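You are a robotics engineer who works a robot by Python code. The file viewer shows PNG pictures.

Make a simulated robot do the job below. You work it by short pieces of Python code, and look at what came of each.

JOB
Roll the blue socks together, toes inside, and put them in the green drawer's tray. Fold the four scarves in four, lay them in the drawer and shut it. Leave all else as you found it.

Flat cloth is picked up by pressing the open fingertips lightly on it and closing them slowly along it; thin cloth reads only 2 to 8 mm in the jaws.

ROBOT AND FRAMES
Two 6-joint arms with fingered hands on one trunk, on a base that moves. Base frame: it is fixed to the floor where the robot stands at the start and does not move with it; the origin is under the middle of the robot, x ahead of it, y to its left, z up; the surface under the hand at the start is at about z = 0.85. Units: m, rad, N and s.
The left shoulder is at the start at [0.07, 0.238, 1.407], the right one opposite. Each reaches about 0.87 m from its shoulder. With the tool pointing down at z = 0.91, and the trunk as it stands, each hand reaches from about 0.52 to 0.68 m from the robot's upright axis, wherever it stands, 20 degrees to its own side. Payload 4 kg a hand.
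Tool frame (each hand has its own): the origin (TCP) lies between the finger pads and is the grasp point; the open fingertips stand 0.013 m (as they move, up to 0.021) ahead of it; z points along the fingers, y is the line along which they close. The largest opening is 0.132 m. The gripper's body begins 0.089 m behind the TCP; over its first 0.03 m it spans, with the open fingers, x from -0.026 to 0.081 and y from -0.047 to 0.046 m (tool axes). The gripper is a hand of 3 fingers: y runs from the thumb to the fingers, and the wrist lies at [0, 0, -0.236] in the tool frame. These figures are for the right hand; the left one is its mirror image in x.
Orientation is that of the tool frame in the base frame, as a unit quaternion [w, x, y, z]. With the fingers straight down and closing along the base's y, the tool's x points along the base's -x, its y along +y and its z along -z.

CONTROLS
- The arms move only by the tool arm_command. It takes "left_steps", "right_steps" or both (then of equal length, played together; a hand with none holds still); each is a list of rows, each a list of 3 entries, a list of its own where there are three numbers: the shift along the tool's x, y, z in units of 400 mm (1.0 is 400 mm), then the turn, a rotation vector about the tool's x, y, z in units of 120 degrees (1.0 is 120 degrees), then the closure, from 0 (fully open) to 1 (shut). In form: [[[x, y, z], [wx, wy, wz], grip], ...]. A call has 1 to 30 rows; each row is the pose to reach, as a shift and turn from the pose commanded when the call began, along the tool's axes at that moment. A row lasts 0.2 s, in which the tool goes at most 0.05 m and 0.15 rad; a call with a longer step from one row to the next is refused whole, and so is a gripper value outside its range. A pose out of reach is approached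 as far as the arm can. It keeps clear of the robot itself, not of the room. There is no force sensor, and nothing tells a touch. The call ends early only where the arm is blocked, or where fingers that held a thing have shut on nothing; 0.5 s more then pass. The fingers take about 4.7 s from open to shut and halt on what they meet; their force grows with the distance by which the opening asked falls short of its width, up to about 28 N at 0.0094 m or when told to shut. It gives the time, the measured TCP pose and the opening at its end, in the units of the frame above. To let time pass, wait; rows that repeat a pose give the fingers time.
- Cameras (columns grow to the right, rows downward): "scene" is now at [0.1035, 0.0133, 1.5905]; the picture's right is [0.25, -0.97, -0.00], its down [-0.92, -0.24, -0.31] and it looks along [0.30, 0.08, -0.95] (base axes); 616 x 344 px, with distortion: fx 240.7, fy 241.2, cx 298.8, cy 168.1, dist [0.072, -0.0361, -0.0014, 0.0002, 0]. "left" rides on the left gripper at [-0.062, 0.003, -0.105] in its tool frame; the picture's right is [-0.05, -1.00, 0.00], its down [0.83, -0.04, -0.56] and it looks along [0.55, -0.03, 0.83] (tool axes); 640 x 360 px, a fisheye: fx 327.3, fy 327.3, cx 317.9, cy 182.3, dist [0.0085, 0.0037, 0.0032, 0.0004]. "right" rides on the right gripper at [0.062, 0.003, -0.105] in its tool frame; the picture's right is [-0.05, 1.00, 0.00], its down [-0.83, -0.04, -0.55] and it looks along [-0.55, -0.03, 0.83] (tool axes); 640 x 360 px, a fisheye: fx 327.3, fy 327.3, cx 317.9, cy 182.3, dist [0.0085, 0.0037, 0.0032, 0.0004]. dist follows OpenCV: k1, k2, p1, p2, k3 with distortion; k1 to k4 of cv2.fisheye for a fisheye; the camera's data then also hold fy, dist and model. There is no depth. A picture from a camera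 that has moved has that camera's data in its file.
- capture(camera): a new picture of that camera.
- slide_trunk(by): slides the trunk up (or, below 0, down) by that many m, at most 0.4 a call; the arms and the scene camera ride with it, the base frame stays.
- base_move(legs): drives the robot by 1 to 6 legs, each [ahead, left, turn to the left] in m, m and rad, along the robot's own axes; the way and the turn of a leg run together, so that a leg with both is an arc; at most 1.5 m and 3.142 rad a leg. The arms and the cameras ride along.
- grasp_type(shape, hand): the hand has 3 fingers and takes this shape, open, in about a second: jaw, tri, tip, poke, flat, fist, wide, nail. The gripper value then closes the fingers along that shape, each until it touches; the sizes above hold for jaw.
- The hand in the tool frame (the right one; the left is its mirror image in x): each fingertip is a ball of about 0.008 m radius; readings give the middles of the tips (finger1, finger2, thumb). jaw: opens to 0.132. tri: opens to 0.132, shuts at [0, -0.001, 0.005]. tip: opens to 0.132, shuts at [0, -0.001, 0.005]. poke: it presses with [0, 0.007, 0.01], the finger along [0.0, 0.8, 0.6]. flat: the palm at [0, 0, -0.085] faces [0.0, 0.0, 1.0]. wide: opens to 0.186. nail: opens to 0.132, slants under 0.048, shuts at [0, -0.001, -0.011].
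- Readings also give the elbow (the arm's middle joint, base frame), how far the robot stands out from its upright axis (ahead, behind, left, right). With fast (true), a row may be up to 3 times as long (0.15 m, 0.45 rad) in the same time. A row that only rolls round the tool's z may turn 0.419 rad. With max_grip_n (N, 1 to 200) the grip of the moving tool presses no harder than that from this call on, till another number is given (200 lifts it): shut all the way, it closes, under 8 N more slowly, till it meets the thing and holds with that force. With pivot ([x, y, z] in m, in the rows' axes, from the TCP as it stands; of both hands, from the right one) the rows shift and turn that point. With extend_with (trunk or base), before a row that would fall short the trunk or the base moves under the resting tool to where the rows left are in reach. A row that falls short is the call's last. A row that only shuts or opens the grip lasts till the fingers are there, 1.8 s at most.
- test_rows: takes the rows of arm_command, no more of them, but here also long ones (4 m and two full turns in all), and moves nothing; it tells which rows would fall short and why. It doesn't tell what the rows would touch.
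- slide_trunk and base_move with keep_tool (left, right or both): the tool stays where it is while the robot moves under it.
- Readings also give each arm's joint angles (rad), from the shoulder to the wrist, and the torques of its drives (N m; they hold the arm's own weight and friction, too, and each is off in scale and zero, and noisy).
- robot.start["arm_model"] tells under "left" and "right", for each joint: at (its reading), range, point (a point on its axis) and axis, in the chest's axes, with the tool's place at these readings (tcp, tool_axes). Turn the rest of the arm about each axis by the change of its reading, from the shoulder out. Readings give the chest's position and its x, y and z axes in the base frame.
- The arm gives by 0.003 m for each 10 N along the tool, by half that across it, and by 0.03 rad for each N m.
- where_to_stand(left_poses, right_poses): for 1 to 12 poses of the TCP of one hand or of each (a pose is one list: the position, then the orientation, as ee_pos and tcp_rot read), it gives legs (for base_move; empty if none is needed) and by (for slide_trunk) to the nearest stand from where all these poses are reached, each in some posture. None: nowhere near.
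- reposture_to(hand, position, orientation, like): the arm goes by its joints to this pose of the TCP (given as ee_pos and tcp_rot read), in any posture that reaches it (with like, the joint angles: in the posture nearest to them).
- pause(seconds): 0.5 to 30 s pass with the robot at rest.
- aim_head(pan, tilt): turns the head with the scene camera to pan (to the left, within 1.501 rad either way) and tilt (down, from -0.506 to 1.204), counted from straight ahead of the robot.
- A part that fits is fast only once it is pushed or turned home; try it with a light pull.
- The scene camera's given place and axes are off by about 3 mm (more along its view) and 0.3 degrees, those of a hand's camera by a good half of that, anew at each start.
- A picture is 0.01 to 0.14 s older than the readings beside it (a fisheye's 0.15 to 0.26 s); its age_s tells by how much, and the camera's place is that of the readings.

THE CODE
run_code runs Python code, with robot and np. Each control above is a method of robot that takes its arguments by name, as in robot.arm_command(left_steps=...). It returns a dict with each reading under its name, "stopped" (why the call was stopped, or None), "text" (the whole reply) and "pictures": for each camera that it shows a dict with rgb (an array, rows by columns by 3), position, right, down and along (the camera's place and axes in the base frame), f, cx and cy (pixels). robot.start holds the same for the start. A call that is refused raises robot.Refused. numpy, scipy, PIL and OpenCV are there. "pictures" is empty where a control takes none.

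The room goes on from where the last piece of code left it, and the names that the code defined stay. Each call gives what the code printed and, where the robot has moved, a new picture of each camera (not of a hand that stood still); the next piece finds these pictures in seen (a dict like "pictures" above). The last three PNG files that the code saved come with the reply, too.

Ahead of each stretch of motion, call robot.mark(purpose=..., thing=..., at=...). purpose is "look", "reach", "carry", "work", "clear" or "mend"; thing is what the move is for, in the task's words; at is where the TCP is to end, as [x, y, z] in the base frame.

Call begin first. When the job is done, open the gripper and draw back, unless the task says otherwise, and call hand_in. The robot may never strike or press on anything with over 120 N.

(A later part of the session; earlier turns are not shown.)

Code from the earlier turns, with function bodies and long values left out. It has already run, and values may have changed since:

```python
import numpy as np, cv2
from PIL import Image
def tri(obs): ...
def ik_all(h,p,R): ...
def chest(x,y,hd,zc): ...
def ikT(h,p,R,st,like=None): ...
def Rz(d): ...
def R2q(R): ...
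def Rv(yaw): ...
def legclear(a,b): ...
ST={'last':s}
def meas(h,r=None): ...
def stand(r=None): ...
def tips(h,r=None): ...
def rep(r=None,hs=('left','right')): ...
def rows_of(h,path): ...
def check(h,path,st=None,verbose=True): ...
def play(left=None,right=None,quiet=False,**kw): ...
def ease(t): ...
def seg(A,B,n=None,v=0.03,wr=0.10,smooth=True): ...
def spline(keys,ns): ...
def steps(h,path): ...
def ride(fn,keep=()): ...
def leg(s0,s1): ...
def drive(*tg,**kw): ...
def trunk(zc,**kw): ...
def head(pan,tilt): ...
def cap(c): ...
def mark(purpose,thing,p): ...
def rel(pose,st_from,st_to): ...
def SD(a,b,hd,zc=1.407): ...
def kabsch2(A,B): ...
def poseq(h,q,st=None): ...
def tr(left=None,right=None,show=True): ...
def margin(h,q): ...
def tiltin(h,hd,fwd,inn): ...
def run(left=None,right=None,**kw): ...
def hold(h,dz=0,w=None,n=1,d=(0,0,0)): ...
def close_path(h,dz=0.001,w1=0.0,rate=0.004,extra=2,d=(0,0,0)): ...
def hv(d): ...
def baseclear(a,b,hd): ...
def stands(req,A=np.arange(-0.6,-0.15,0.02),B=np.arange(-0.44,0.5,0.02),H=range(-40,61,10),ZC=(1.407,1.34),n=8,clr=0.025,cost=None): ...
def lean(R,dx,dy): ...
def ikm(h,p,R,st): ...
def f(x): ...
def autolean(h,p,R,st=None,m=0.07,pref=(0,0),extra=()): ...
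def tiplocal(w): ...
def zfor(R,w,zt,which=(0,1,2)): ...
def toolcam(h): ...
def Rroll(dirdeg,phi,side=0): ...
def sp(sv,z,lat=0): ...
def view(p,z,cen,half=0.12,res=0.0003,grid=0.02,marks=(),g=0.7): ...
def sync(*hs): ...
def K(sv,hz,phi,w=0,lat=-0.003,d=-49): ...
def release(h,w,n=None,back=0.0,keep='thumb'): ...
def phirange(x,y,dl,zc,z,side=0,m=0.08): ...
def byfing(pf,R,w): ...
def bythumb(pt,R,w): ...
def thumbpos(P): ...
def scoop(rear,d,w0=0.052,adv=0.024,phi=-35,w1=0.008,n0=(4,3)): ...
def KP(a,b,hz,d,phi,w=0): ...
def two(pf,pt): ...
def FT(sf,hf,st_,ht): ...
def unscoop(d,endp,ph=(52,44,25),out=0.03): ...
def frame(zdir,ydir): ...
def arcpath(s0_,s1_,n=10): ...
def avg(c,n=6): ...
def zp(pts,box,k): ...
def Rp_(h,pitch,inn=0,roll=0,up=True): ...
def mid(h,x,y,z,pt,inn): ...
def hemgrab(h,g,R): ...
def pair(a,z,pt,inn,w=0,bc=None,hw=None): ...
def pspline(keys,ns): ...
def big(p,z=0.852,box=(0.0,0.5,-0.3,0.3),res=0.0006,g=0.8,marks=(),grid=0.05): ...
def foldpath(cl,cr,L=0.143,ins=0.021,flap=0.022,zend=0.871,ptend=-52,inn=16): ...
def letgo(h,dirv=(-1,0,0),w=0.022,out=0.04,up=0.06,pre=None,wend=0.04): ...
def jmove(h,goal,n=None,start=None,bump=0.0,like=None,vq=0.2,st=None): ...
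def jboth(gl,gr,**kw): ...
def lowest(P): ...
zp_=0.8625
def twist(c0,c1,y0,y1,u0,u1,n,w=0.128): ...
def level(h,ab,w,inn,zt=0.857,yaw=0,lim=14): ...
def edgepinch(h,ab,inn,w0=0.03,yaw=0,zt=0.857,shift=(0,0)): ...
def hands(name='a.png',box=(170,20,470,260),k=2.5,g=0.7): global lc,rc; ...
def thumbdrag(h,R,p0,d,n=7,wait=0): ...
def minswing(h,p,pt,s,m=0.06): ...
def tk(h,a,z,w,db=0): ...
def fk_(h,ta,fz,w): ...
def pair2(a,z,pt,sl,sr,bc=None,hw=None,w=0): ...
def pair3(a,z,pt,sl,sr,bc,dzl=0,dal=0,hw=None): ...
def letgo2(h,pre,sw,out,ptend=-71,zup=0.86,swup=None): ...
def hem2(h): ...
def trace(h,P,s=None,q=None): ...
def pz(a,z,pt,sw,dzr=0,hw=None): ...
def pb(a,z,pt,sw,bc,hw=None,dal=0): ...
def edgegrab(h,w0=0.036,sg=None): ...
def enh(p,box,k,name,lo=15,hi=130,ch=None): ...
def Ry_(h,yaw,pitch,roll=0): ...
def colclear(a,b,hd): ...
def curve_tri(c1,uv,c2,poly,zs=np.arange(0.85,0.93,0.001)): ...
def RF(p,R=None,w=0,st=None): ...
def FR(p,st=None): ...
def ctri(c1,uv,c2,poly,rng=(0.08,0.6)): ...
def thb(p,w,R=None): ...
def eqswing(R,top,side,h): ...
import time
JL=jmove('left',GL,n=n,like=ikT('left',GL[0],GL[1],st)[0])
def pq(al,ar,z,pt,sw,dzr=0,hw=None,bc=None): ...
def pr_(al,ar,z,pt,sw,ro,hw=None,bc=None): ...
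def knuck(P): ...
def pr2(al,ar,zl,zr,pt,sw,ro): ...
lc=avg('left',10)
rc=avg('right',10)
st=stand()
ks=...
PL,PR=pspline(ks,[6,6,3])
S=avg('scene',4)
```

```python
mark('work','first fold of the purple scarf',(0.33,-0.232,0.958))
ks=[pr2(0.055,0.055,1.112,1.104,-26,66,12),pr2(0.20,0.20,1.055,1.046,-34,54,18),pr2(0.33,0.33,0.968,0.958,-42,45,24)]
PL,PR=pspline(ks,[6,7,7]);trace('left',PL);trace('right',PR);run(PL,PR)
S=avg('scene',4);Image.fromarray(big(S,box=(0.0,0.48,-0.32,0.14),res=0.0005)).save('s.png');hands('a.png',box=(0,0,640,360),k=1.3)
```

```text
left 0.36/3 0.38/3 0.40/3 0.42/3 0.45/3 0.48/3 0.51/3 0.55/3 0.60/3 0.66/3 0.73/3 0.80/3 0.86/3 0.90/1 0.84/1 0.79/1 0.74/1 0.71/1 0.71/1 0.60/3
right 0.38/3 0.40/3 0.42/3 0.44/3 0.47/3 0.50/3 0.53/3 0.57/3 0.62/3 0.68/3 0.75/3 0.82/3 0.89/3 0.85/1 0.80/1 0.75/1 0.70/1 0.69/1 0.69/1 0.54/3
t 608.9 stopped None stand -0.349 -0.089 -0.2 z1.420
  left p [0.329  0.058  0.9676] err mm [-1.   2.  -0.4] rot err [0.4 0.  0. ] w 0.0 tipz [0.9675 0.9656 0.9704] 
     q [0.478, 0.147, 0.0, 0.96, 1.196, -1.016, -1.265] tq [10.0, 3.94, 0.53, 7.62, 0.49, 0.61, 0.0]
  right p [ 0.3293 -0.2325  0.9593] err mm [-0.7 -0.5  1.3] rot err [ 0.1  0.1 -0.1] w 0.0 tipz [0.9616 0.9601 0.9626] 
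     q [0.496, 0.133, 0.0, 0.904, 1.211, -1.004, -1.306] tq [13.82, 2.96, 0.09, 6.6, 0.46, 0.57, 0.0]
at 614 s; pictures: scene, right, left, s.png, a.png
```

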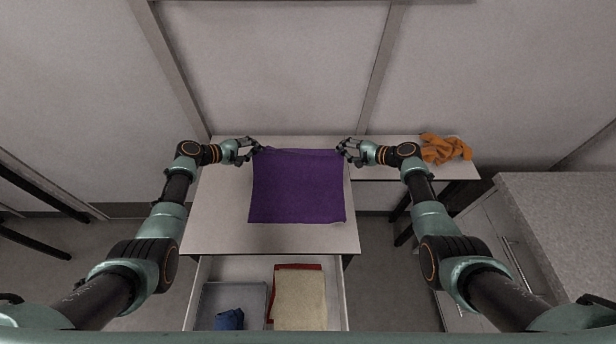

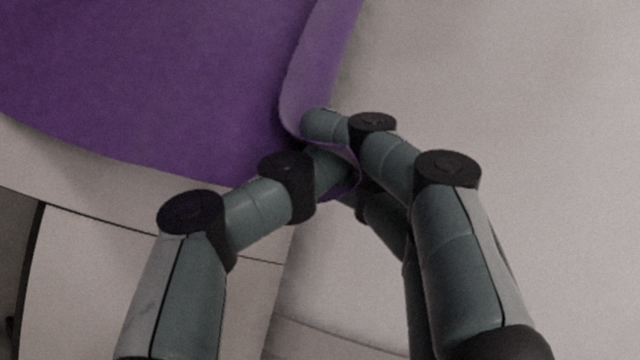

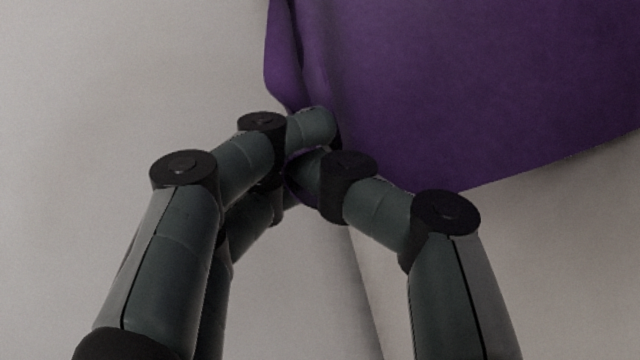

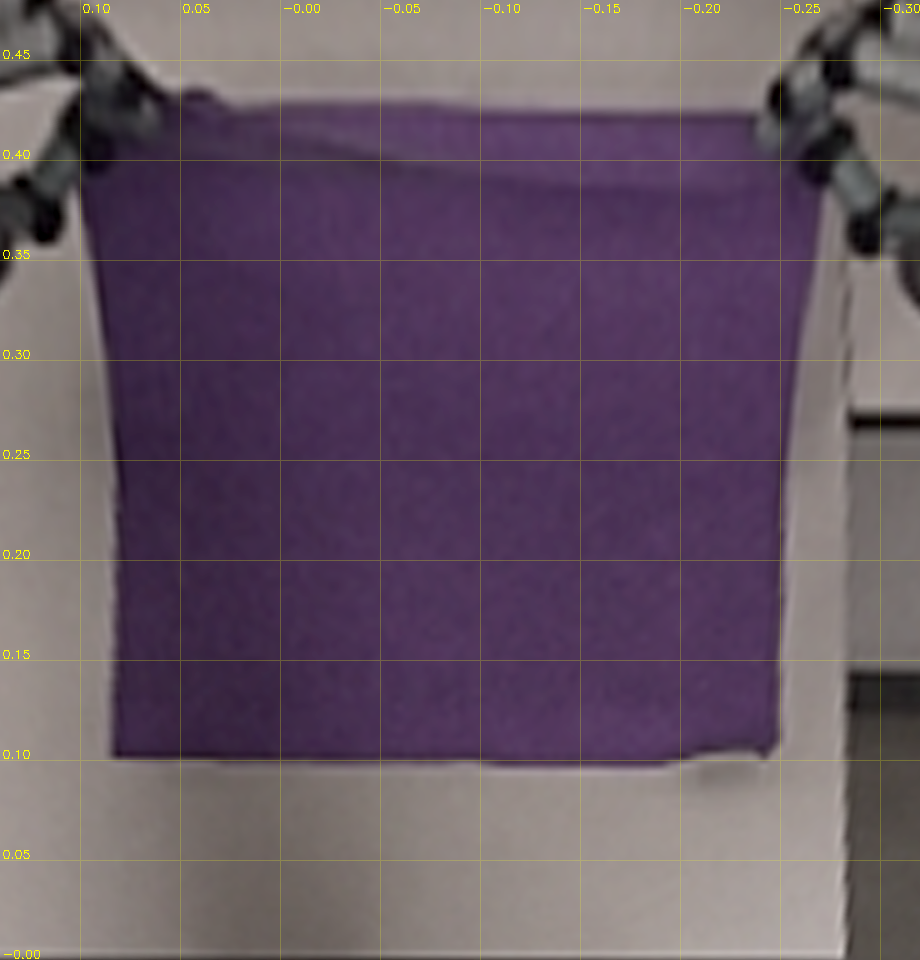

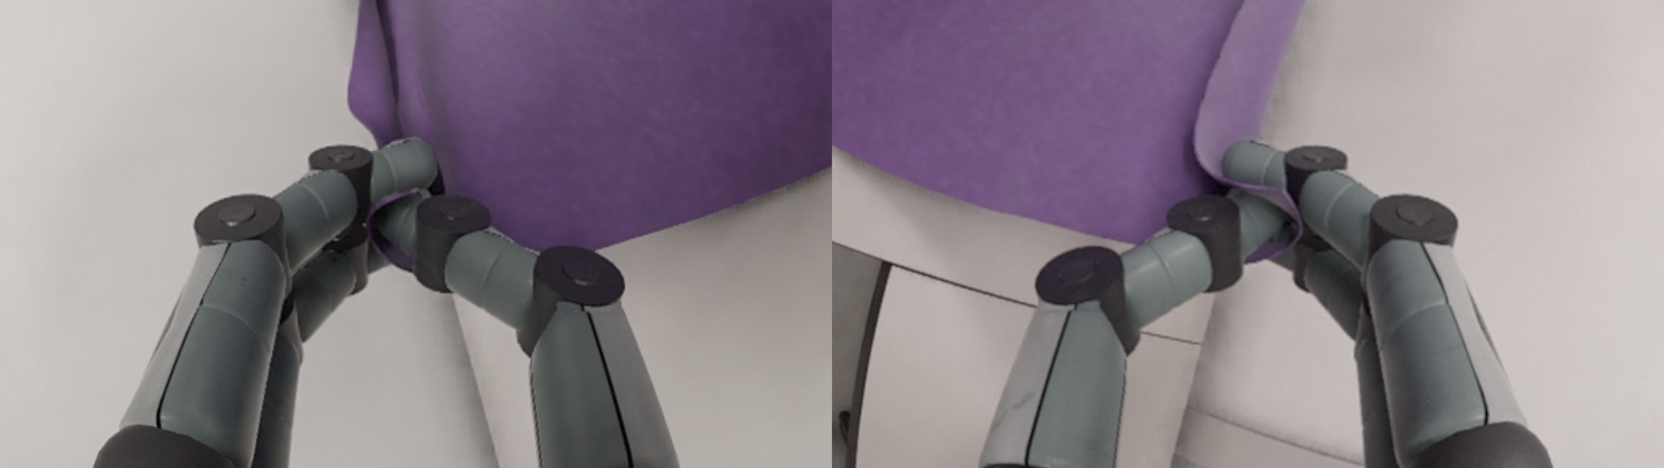

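```python
ks=[pr2(0.29,0.29,0.966,0.956,-43,46,24),pr2(0.229,0.232,0.941,0.933,-46,46,26),pr2(0.186,0.192,0.903,0.898,-51,45,28),pr2(0.158,0.165,0.879,0.877,-56,44,30)]
PL,PR=pspline(ks,[3,4,4,3]);trace('left',PL);trace('right',PR);print(lowest(PL),lowest(PR));run(PL,PR)
S=avg('scene',4);Image.fromarray(big(S,box=(0.03,0.36,-0.32,0.14),res=0.0004)).save('s.png');hands('a.png',box=(0,0,640,360),k=1.3)
```

```text
left 0.70/3 0.69/1 0.68/1 0.68/1 0.69/1 0.70/1 0.70/1 0.71/1 0.71/1 0.70/1 0.70/1 0.70/1 0.69/1 0.69/1
right 0.65/3 0.67/1 0.65/1 0.65/1 0.66/1 0.67/1 0.67/1 0.67/1 0.67/1 0.67/1 0.67/1 0.67/1 0.66/1 0.66/1
0.862 0.86
t 616.8 stopped None stand -0.351 -0.089 -0.2 z1.420
  left p [0.1558 0.0578 0.8794] err mm [-2.2  1.8  0.4] rot err [0.1 0.1 0.4] w 0.0 tipz [0.8811 0.8753 0.8819] 
     q [0.007, 0.182, 0.0, 1.388, 1.115, -1.066, -1.127] tq [5.46, 4.5, 0.76, 6.6, 0.56, 0.41, 0.01]
  right p [ 0.164  -0.232   0.8788] err mm [-1.  -0.   1.8] rot err [-0.   0.2 -0.7] w 0.0 tipz [0.8812 0.877  0.8817] 
     q [0.038, 0.162, 0.0, 1.354, 1.096, -1.07, -1.129] tq [8.64, 2.66, 0.22, 5.99, 0.4, 0.43, -0.04]
at 617 s; pictures: scene, right, left, s.png, a.png
```

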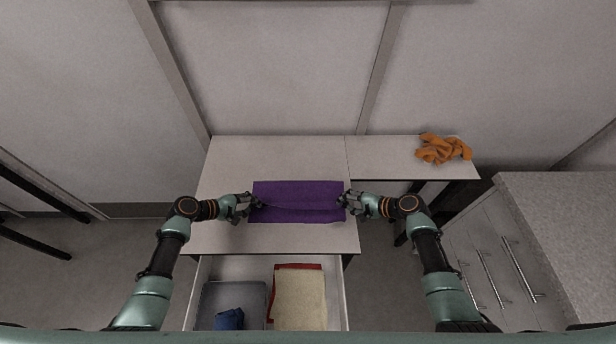

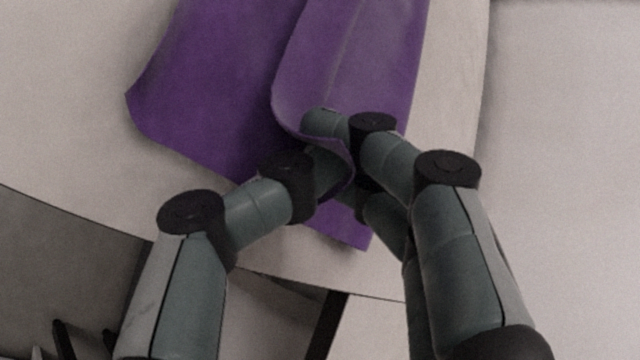

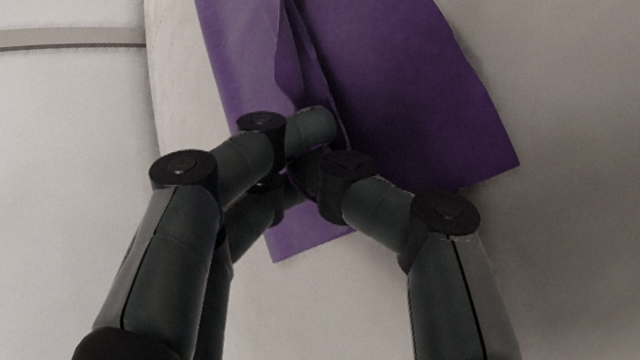

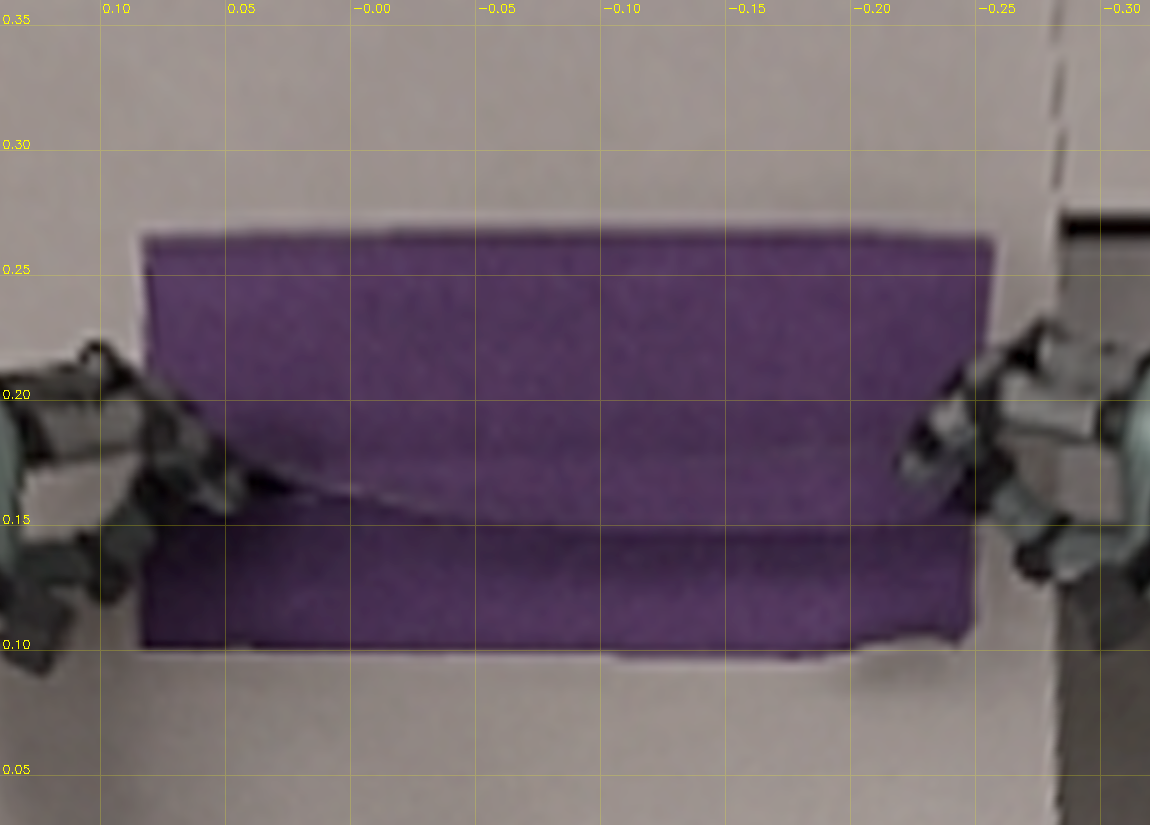

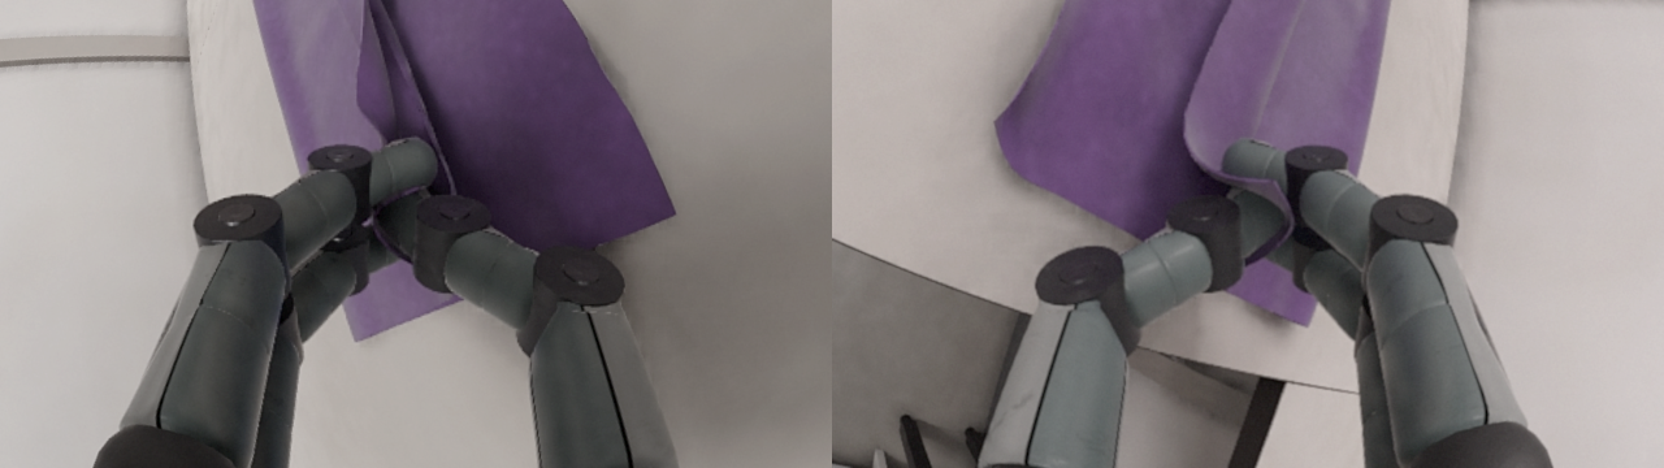

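```python
ks=[pr2(0.134,0.143,0.8745,0.8735,-58,44,36)]
PL,PR=pspline(ks,[5]);print(lowest(PL),lowest(PR));run(PL,PR)
S=avg('scene',4);Image.fromarray(big(S,box=(0.03,0.36,-0.32,0.14),res=0.0004)).save('s.png');hands('a.png',box=(0,0,640,360),k=1.3)
```

```text
0.858 0.857
t 618.3 stopped None stand -0.351 -0.089 -0.2 z1.420
  left p [0.1322 0.0583 0.8748] err mm [-1.8  2.3  0.3] rot err [0.4 0.1 0.6] w 0.0 tipz [0.8751 0.8712 0.8775] 
     q [-0.054, 0.188, 0.0, 1.45, 1.1, -1.077, -1.19] tq [4.15, 4.92, 0.69, 7.32, 0.37, 0.37, 0.04]
  right p [ 0.1414 -0.2319  0.8756] err mm [-1.6  0.1  2.1] rot err [ 0.4  0.4 -0.5] w 0.0 tipz [0.8774 0.8744 0.8785] 
     q [-0.016, 0.171, 0.0, 1.41, 1.096, -1.089, -1.197] tq [7.44, 3.41, 0.14, 5.93, 0.32, 0.41, -0.08]
at 618 s; pictures: scene, right, left, s.png, a.png
```

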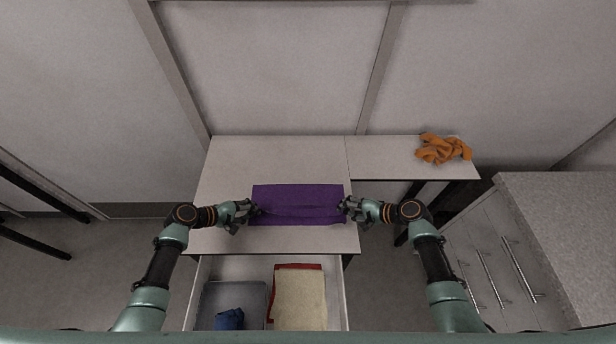

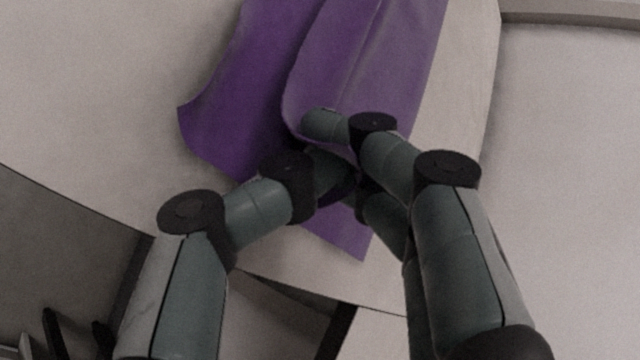

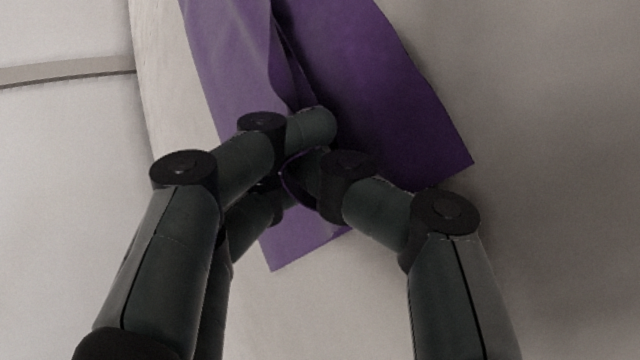

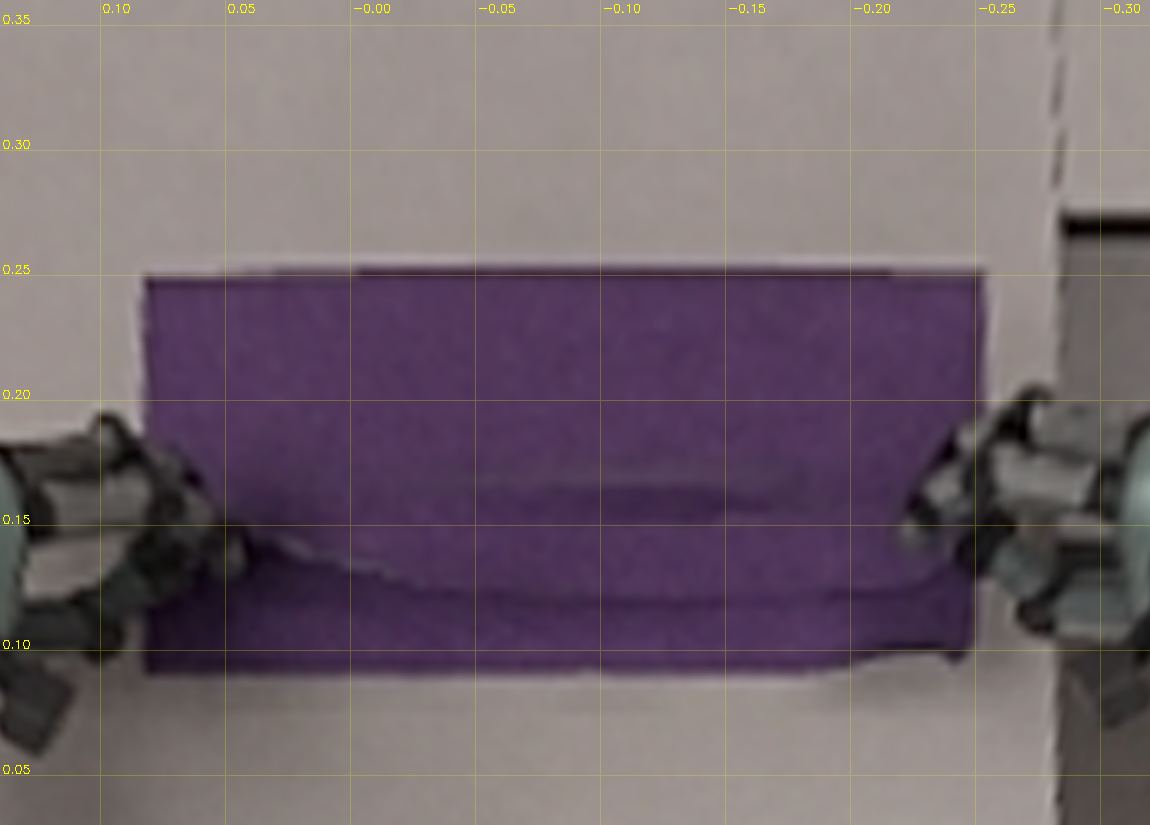

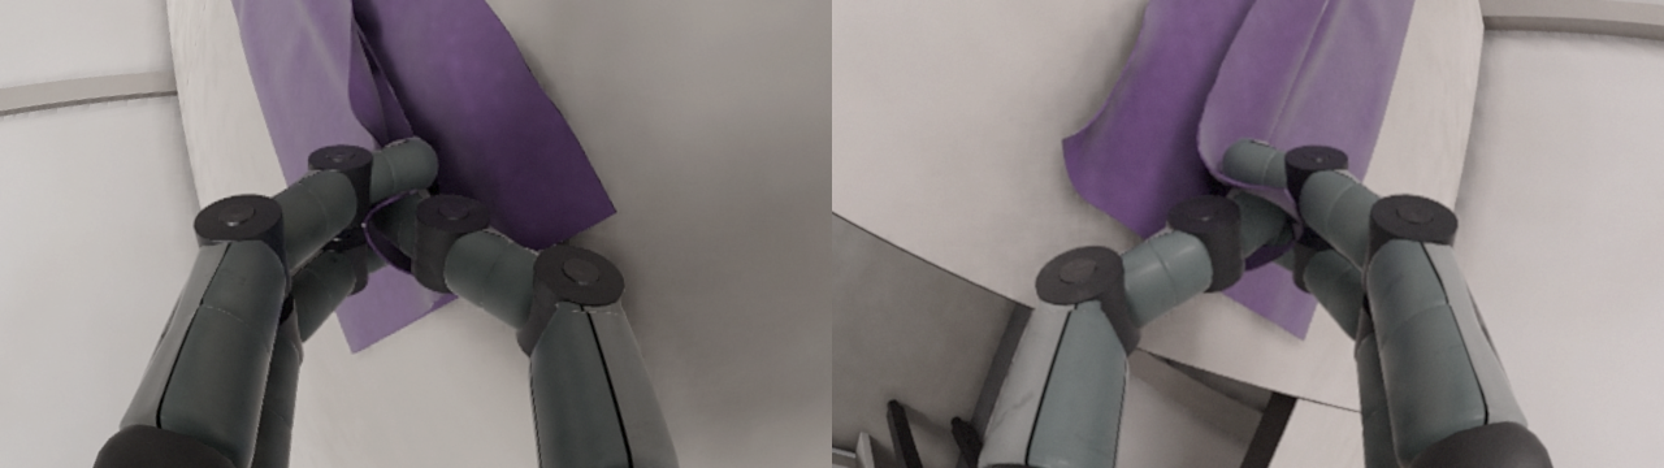

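```python
mark('clear','purple scarf',(0.09,-0.232,0.95))
PL=letgo('left',dirv=(-1,0,0.08),out=0.040,w=0.02);PR=letgo('right',dirv=(-1,0,0.08),out=0.042,w=0.02)
print(lowest(PL),lowest(PR),knuck(PL).min(),knuck(PR).min());trace('left',PL);trace('right',PR);run(PL,PR)
S=avg('scene',4);Image.fromarray(big(S,box=(0.03,0.36,-0.32,0.14),res=0.0004)).save('s.png');hands('a.png',box=(0,0,640,360),k=1.3)
```

```text
0.856 0.855 0.861 0.86
left 0.70/1 0.70/1 0.70/1 0.70/1 0.70/1 0.70/1 0.71/1 0.72/1 0.73/1 0.74/1 0.76/1 0.74/3 0.66/3
right 0.67/1 0.67/1 0.67/1 0.67/1 0.67/1 0.67/1 0.68/1 0.69/1 0.70/1 0.71/1 0.73/1 0.76/1 0.69/3
t 621.6 stopped None stand -0.351 -0.089 -0.2 z1.420
  left p [0.0857 0.05   0.9532] err mm [-1.7  1.6  0.4] rot err [0.4 0.2 0. ] w 0.0389 tipz [0.9729 0.9697 0.9283] 
     q [-0.232, 0.257, 0.0, 1.868, 1.049, -1.162, -0.934] tq [2.31, 3.85, 0.58, 7.87, 0.9, 0.45, -0.01]
  right p [ 0.0939 -0.2242  0.9541] err mm [-0.6  0.1  2.1] rot err [ 0.3  0.4 -0.5] w 0.0385 tipz [0.9747 0.971  0.9281] 
     q [-0.202, 0.232, 0.0, 1.843, 1.04, -1.175, -0.934] tq [5.03, 2.09, 0.22, 6.28, 0.73, 0.22, 0.01]
at 622 s; pictures: scene, right, left, s.png, a.png
```

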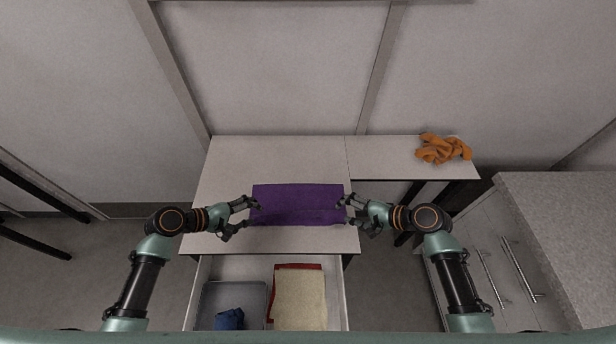

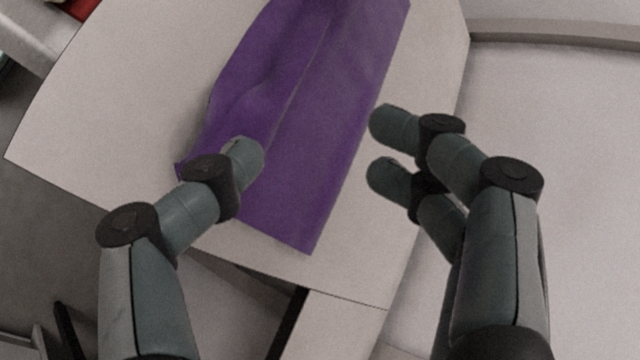

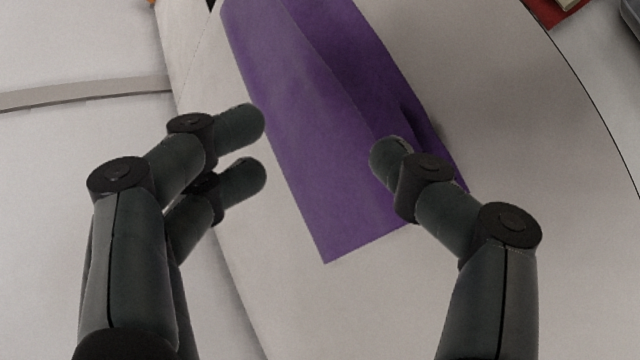

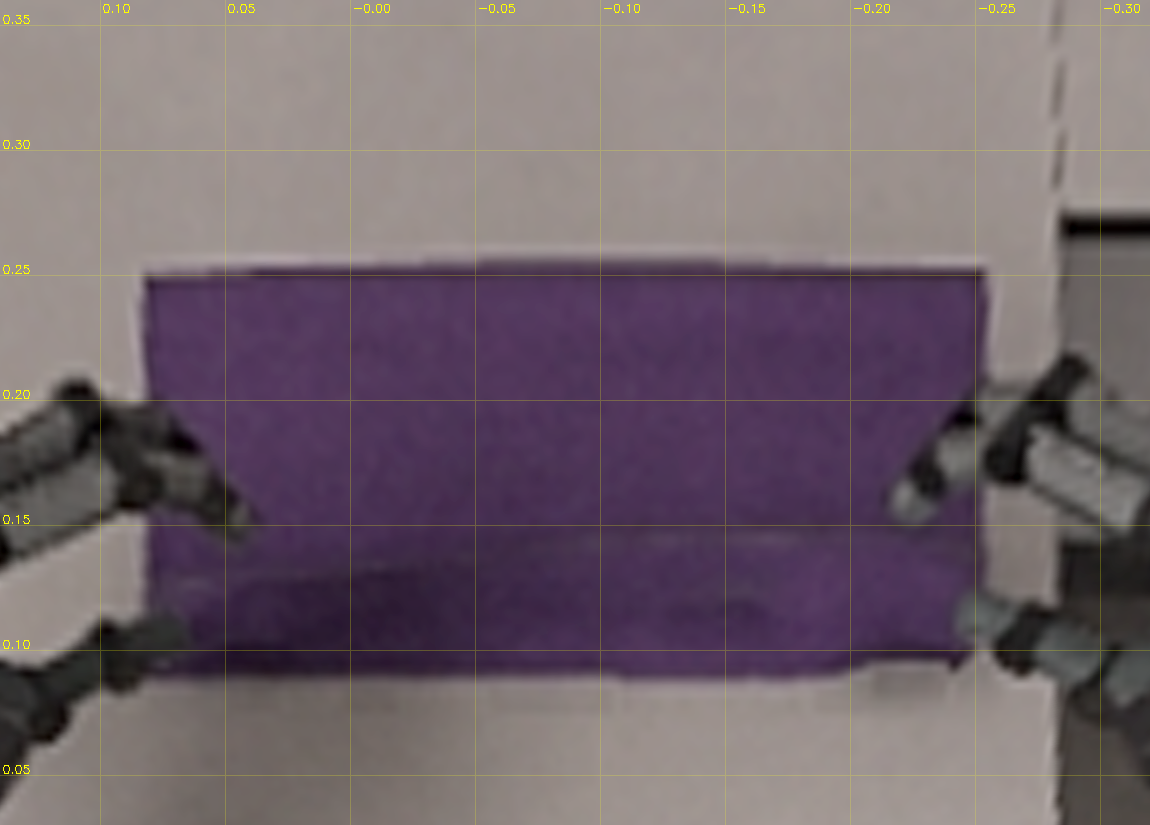

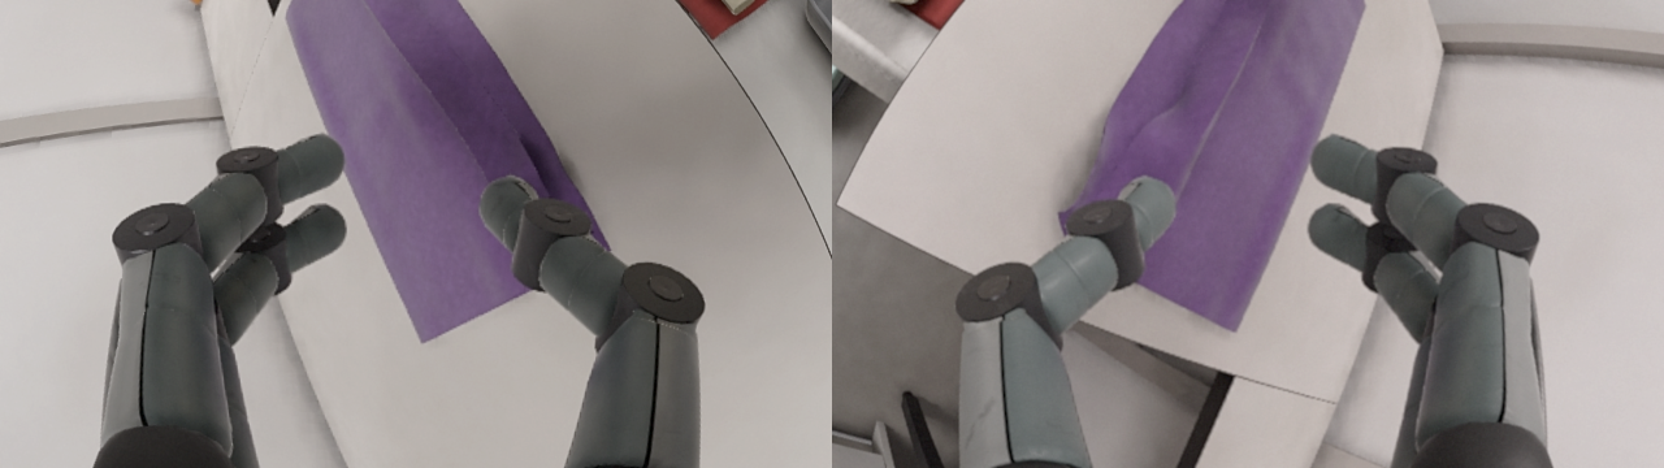

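```python
lc=avg('left',10);rc=avg('right',10)
enh(lc,(220,0,500,280),3.6,'l.png',15,110);enh(rc,(150,0,430,280),3.6,'r.png',15,130)
print(zp_)
```

```text
0.8625
at 622 s; pictures: l.png, r.png
```

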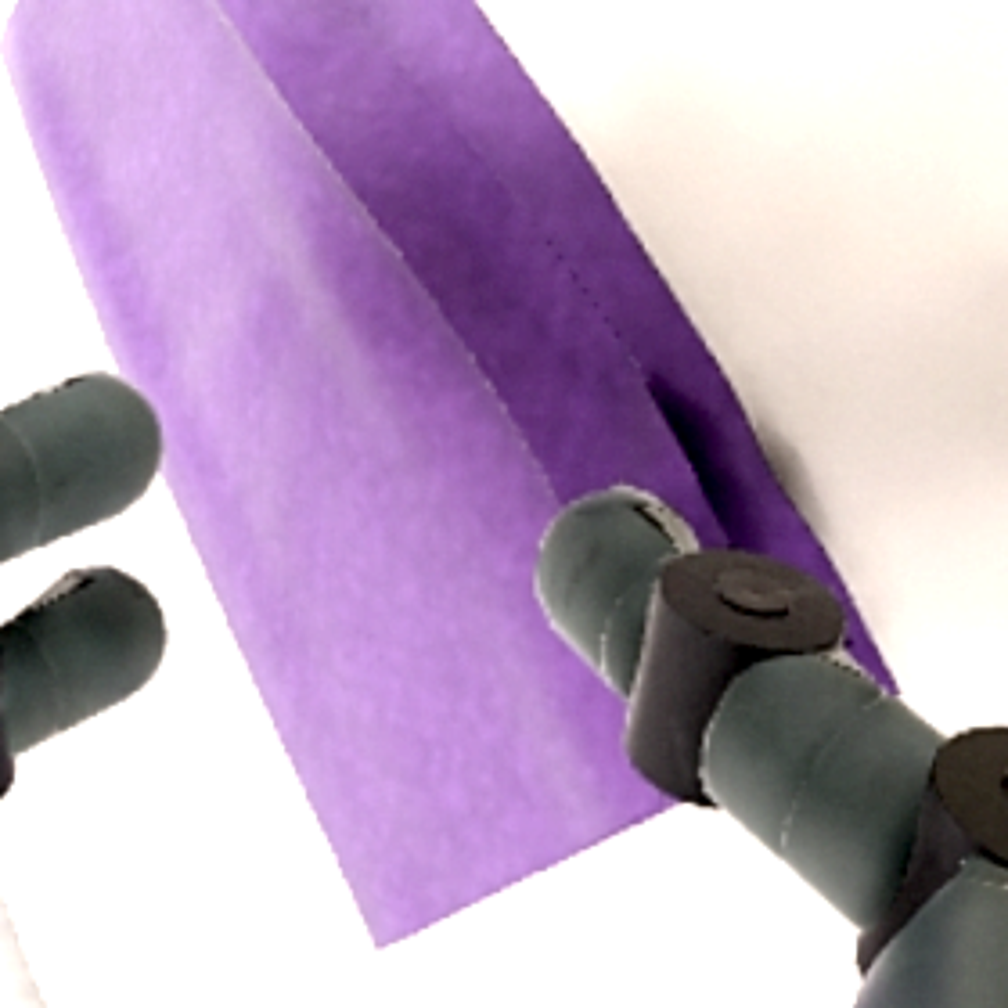

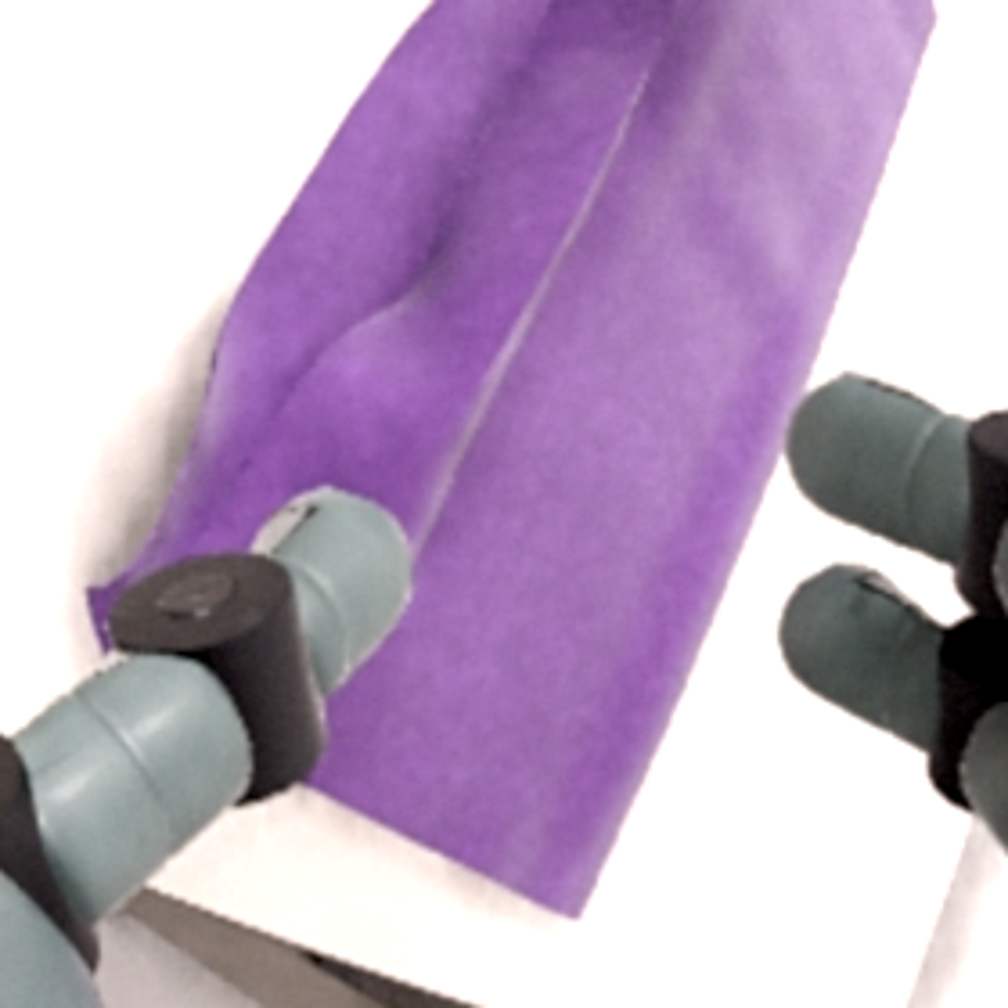

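```python
c0=np.array([0.173,-0.0855,zp_])
mark('reach','purple scarf, to turn it',c0)
drive((-0.35,-0.27,0))
st=stand();G=(c0+[0,0,0.045],Rv(90),0.128)
TW=twist(c0,c0,90,-9,0,1,8)
for q in ik_all('left',*(lambda c,Rc_:(Rc_.T@(G[0]-c),Rc_.T@G[1]))(*chest(*st))): 
    print(np.round(q,2),margin('left',q)); trace('left',TW,q=q)
print(ST['last']['left_joint angles'])
```

```text
t 623.7 stopped None stand -0.351 -0.272 0.1 z1.420
  left p [ 0.0856 -0.1304  0.9538] err mm [-1.8  1.6  0.3] rot err [0.4 0.2 0. ] w 0.0389 tipz [0.9735 0.9703 0.9289] 
     q [-0.234, 0.257, 0.0, 1.869, 1.051, -1.161, -0.934] tq [2.83, 3.0, 0.32, 7.64, 0.67, 0.35, 0.03]
  right p [ 0.0952 -0.4052  0.9541] err mm [-0.6  0.1  2.1] rot err [ 0.3  0.4 -0.5] w 0.0385 tipz [0.9748 0.971  0.928 ] 
     q [-0.202, 0.234, 0.0, 1.843, 1.044, -1.175, -0.934] tq [4.54, 2.25, 0.11, 6.43, 0.75, 0.31, -0.03]
[ 0.35 -0.13  0.    1.35  3.02  1.7  -1.54] (np.float64(-0.16106561859580948), 4)
left -0.17/4 -0.17/4 -0.17/4 -0.17/4 -0.17/4 -0.17/4 -0.17/4 -0.17/4
[ 0.35 -0.13  0.    1.35 -0.12 -1.7   1.6 ] (np.float64(0.09707594069359926), 1)
left 0.12/1 0.12/1 0.12/1 0.12/1 0.12/1 0.12/1 0.12/1 0.12/1
[-1.44  3.27  0.    1.35  0.05  0.35 -1.49] (np.float64(-1.401942832428884), 1)
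left -1.38/1 -1.38/1 -1.38/1 -1.38/1 -1.38/1 -1.38/1 -1.38/1 -1.38/1
[-1.44  3.27  0.    1.35 -3.09 -0.35  1.65] (np.float64(-1.401942832428884), 1)
left -1.38/1 -1.38/1 -1.38/1 -1.38/1 -1.38/1 -1.38/1 -1.38/1 -1.38/1
[-0.234, 0.257, 0.0, 1.869, 1.051, -1.161, -0.934]
at 624 s; pictures: scene, right, left
```

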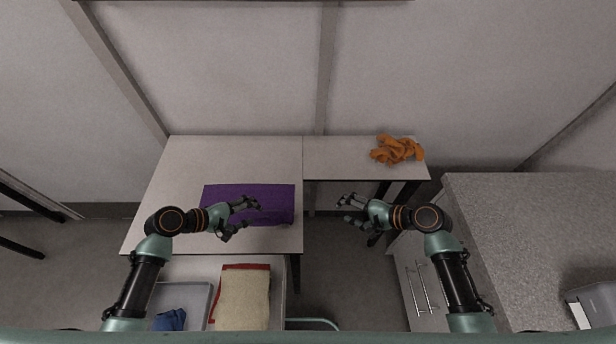

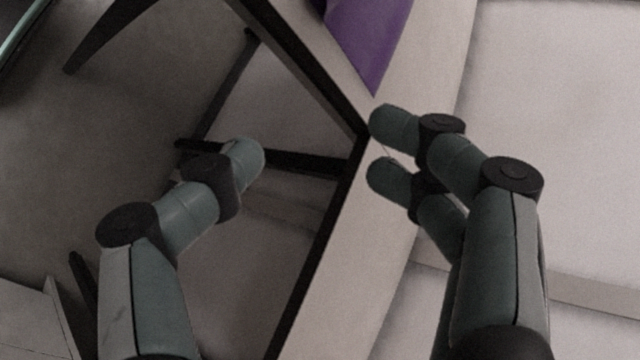

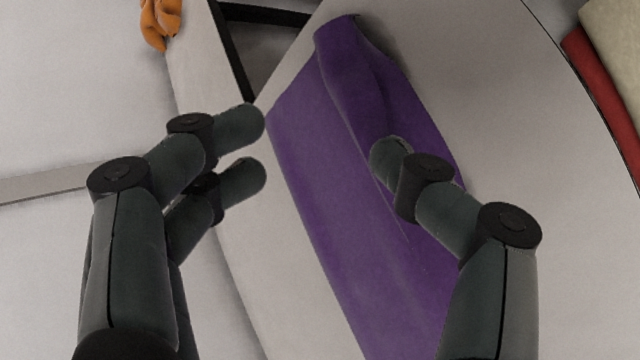

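```python
qg=np.array([0.35,-0.13,0,1.35,-0.12,-1.7,1.6])
P=jmove('left',G,like=qg,bump=0.01);print(len(P),lowest(P))
P+=seg(G,(c0,Rv(90),0.128),n=5)
cm=np.array([0.175,-0.0855,zp_])
P+=twist(c0,cm,90,30,0,1,12)
trace('left',P);print(steps('left',P));run(P,None)
S=avg('scene',4);Image.fromarray(big(S,box=(-0.05,0.40,-0.32,0.14),res=0.0005)).save('s.png')
```

```text
24 0.875
left 0.67/3 0.68/3 0.70/3 0.71/3 0.73/1 0.69/1 0.66/1 0.62/1 0.59/1 0.55/1 0.51/1 0.47/1 0.43/1 0.39/1 0.35/1 0.31/1 0.27/1 0.24/1 0.21/1 0.18/1 0.15/1 0.12/1 0.11/1 0.10/1 0.10/1 0.11/1 0.11/1 0.12/1 0.12/1 0.12/1 0.12/1 0.13/1 0.13/1 0.13/1 0.13/1 0.13/1 0.13/1 0.13/1 0.13/1 0.13/1 0.13/1
(np.float64(0.0112), np.float64(0.136))
t 632.6 stopped None stand -0.350 -0.270 0.1 z1.420
  left p [ 0.1729 -0.0822  0.8637] err mm [-2.1  3.3  1.2] rot err [0.7 0.4 0.2] w 0.1273 tipz [0.8584 0.8591 0.8593] 
     q [0.349, -0.117, 0.0, 1.22, -0.12, -1.576, 0.565] tq [8.05, -1.88, 0.49, 5.93, -0.1, 0.09, -0.08]
at 633 s; pictures: scene, left, s.png
```

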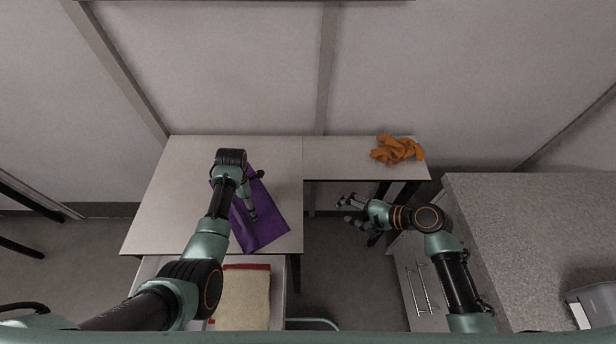

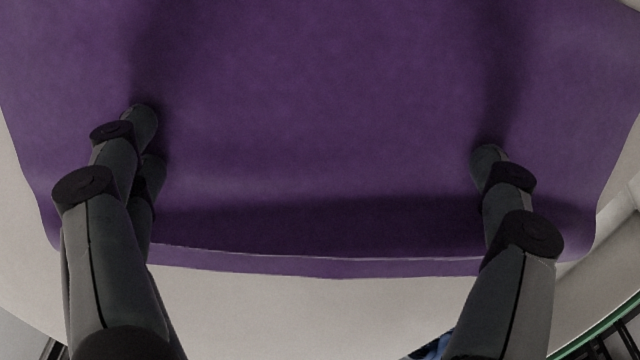

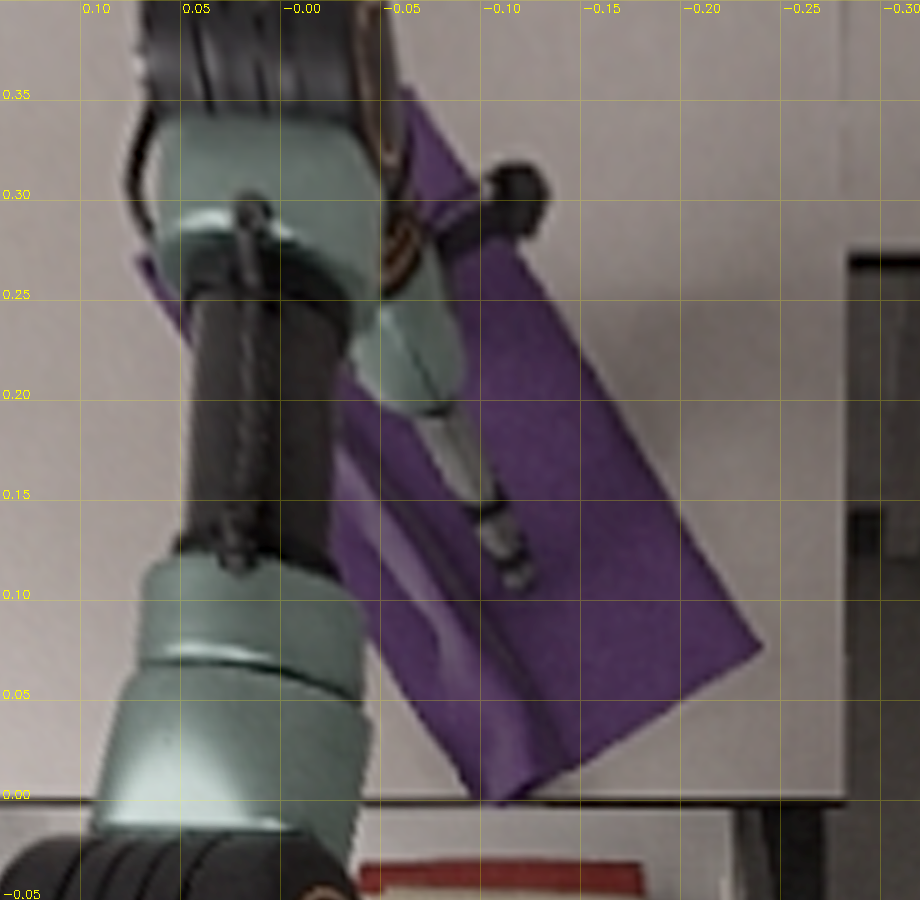

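```python
c1=np.array([0.158,-0.095,zp_])
mark('work','turn the purple scarf',c1)
P=twist(cm,np.array([0.172,-0.091,zp_]),30,10,0,1,4)+twist(np.array([0.172,-0.091,zp_]),c1,10,-3,0,1,4)
trace('left',P);run(P,None)
S=avg('scene',4);Image.fromarray(big(S,box=(-0.05,0.40,-0.32,0.14),res=0.0005)).save('s.png')
```

```text
left 0.11/1 0.11/1 0.10/1 0.09/1 0.08/1 0.06/1 0.06/1 0.05/1
t 634.6 stopped None stand -0.350 -0.270 0.1 z1.420
  left p [ 0.1564 -0.092   0.8635] err mm [-1.6  3.   1. ] rot err [ 0.5 -0.  -0.2] w 0.1273 tipz [0.8583 0.8589 0.8596] 
     q [0.286, -0.145, 0.0, 1.302, -0.147, -1.588, -0.019] tq [6.92, -2.02, 0.45, 6.31, -0.1, 0.06, -0.09]
at 635 s; pictures: scene, left, s.png
```

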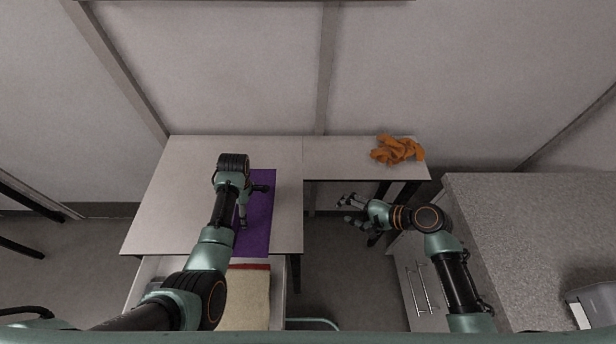

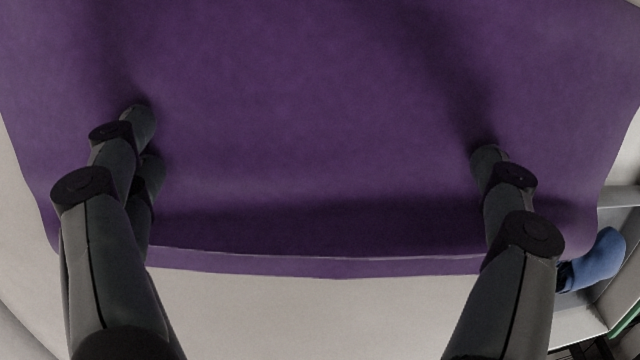

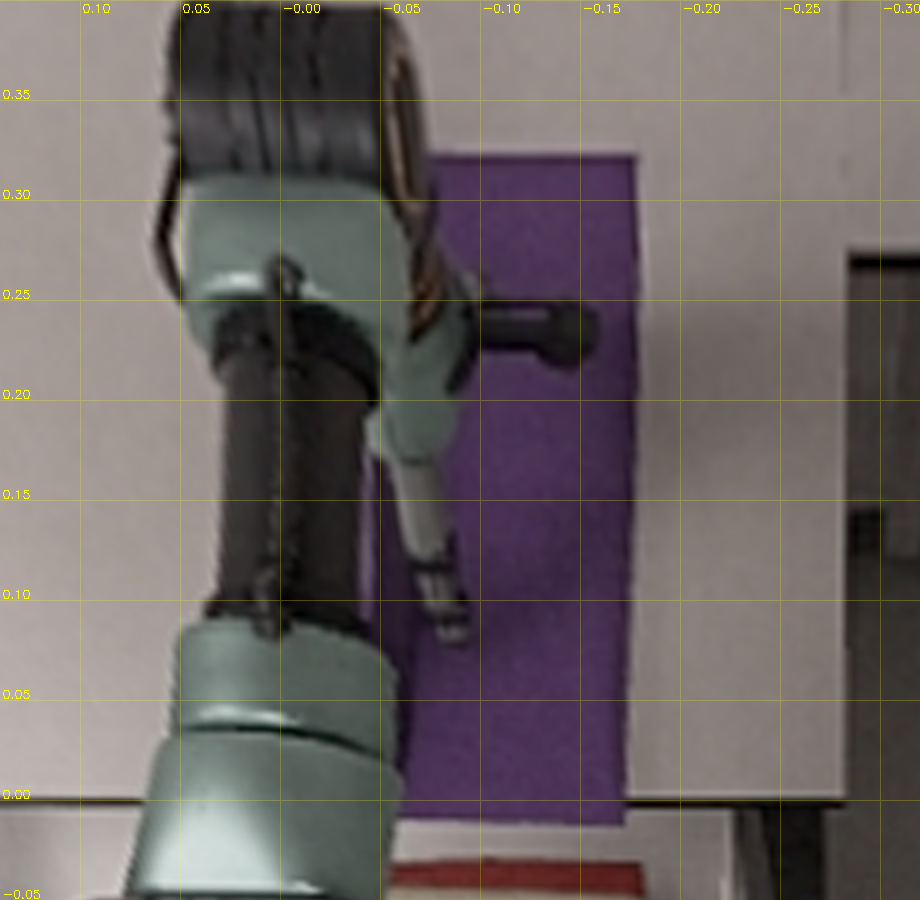

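```python
st=stand();st2=(-0.745,-0.088,0.0,1.34)
RG={h:Rp_(h,-42,22) for h in('left','right')}
def tostand(P,s_from,s_to):
    "pose that, after the robot has gone from s_from to s_to, is P"
    q=Rz(-np.degrees(s_to[2]))@(np.array(P[0])-[s_to[0],s_to[1],0]);M=Rz(np.degrees(s_from[2]))
    return (M@q+[s_from[0],s_from[1],s_from[3]-s_to[3]],M@Rz(-np.degrees(s_to[2]))@P[1],P[2])
preL=(np.array([-0.105,-0.005,0.915]),RG['left'],0.04);preR=(np.array([-0.105,-0.185,0.915]),RG['right'],0.04)
gl=tostand(preL,st,st2);gr=tostand(preR,st,st2);print(gl[0],gr[0],ikT('left',gl[0],gl[1],st),ikT('right',gr[0],gr[1],st))
up=hold('left',dz=0.045,n=3);A=up[-1]
JL=jmove('left',gl,start=A,like=ikT('left',gl[0],gl[1],st)[0]);PL=up+JL
PR=jmove('right',gr,n=len(PL),like=ikT('right',gr[0],gr[1],st)[0])
print(len(PL),lowest(JL),lowest(PR));trace('left',PL);trace('right',PR);print(min(np.linalg.norm(a[0]-b[0]) for a,b in zip(PL,PR)))
```

```text
[ 0.29   -0.1864  0.9947] [ 0.2902 -0.3664  0.9947] (array([ 0.1966, -0.1853,  0.    ,  1.543 ,  0.2864, -0.9581, -0.281 ]), np.float64(-0.03453229152165693), 1) (array([ 0.1957, -0.1468,  0.    ,  1.5513,  0.324 , -0.9655, -0.2794]), np.float64(0.04233629634960978), 1)
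Traceback (most recent call last):
  File "code243", line 10, in <module>
    JL=jmove('left',gl,start=A,like=ikT('left',gl[0],gl[1],st)[0]);PL=up+JL
  File "code86", line 5, in jmove
    assert q1 is not None and m>-0.01,('goal',h,q1,m)
           ^^^^^^^^^^^^^^^^^^^^^^^^^^
AssertionError: ('goal', 'left', array([ 0.1966, -0.1853,  0.    ,  1.543 ,  0.2864, -0.9581, -0.281 ]), np.float64(-0.03453229152165693))
at 635 s; pictures: none, as the robot has not moved
```

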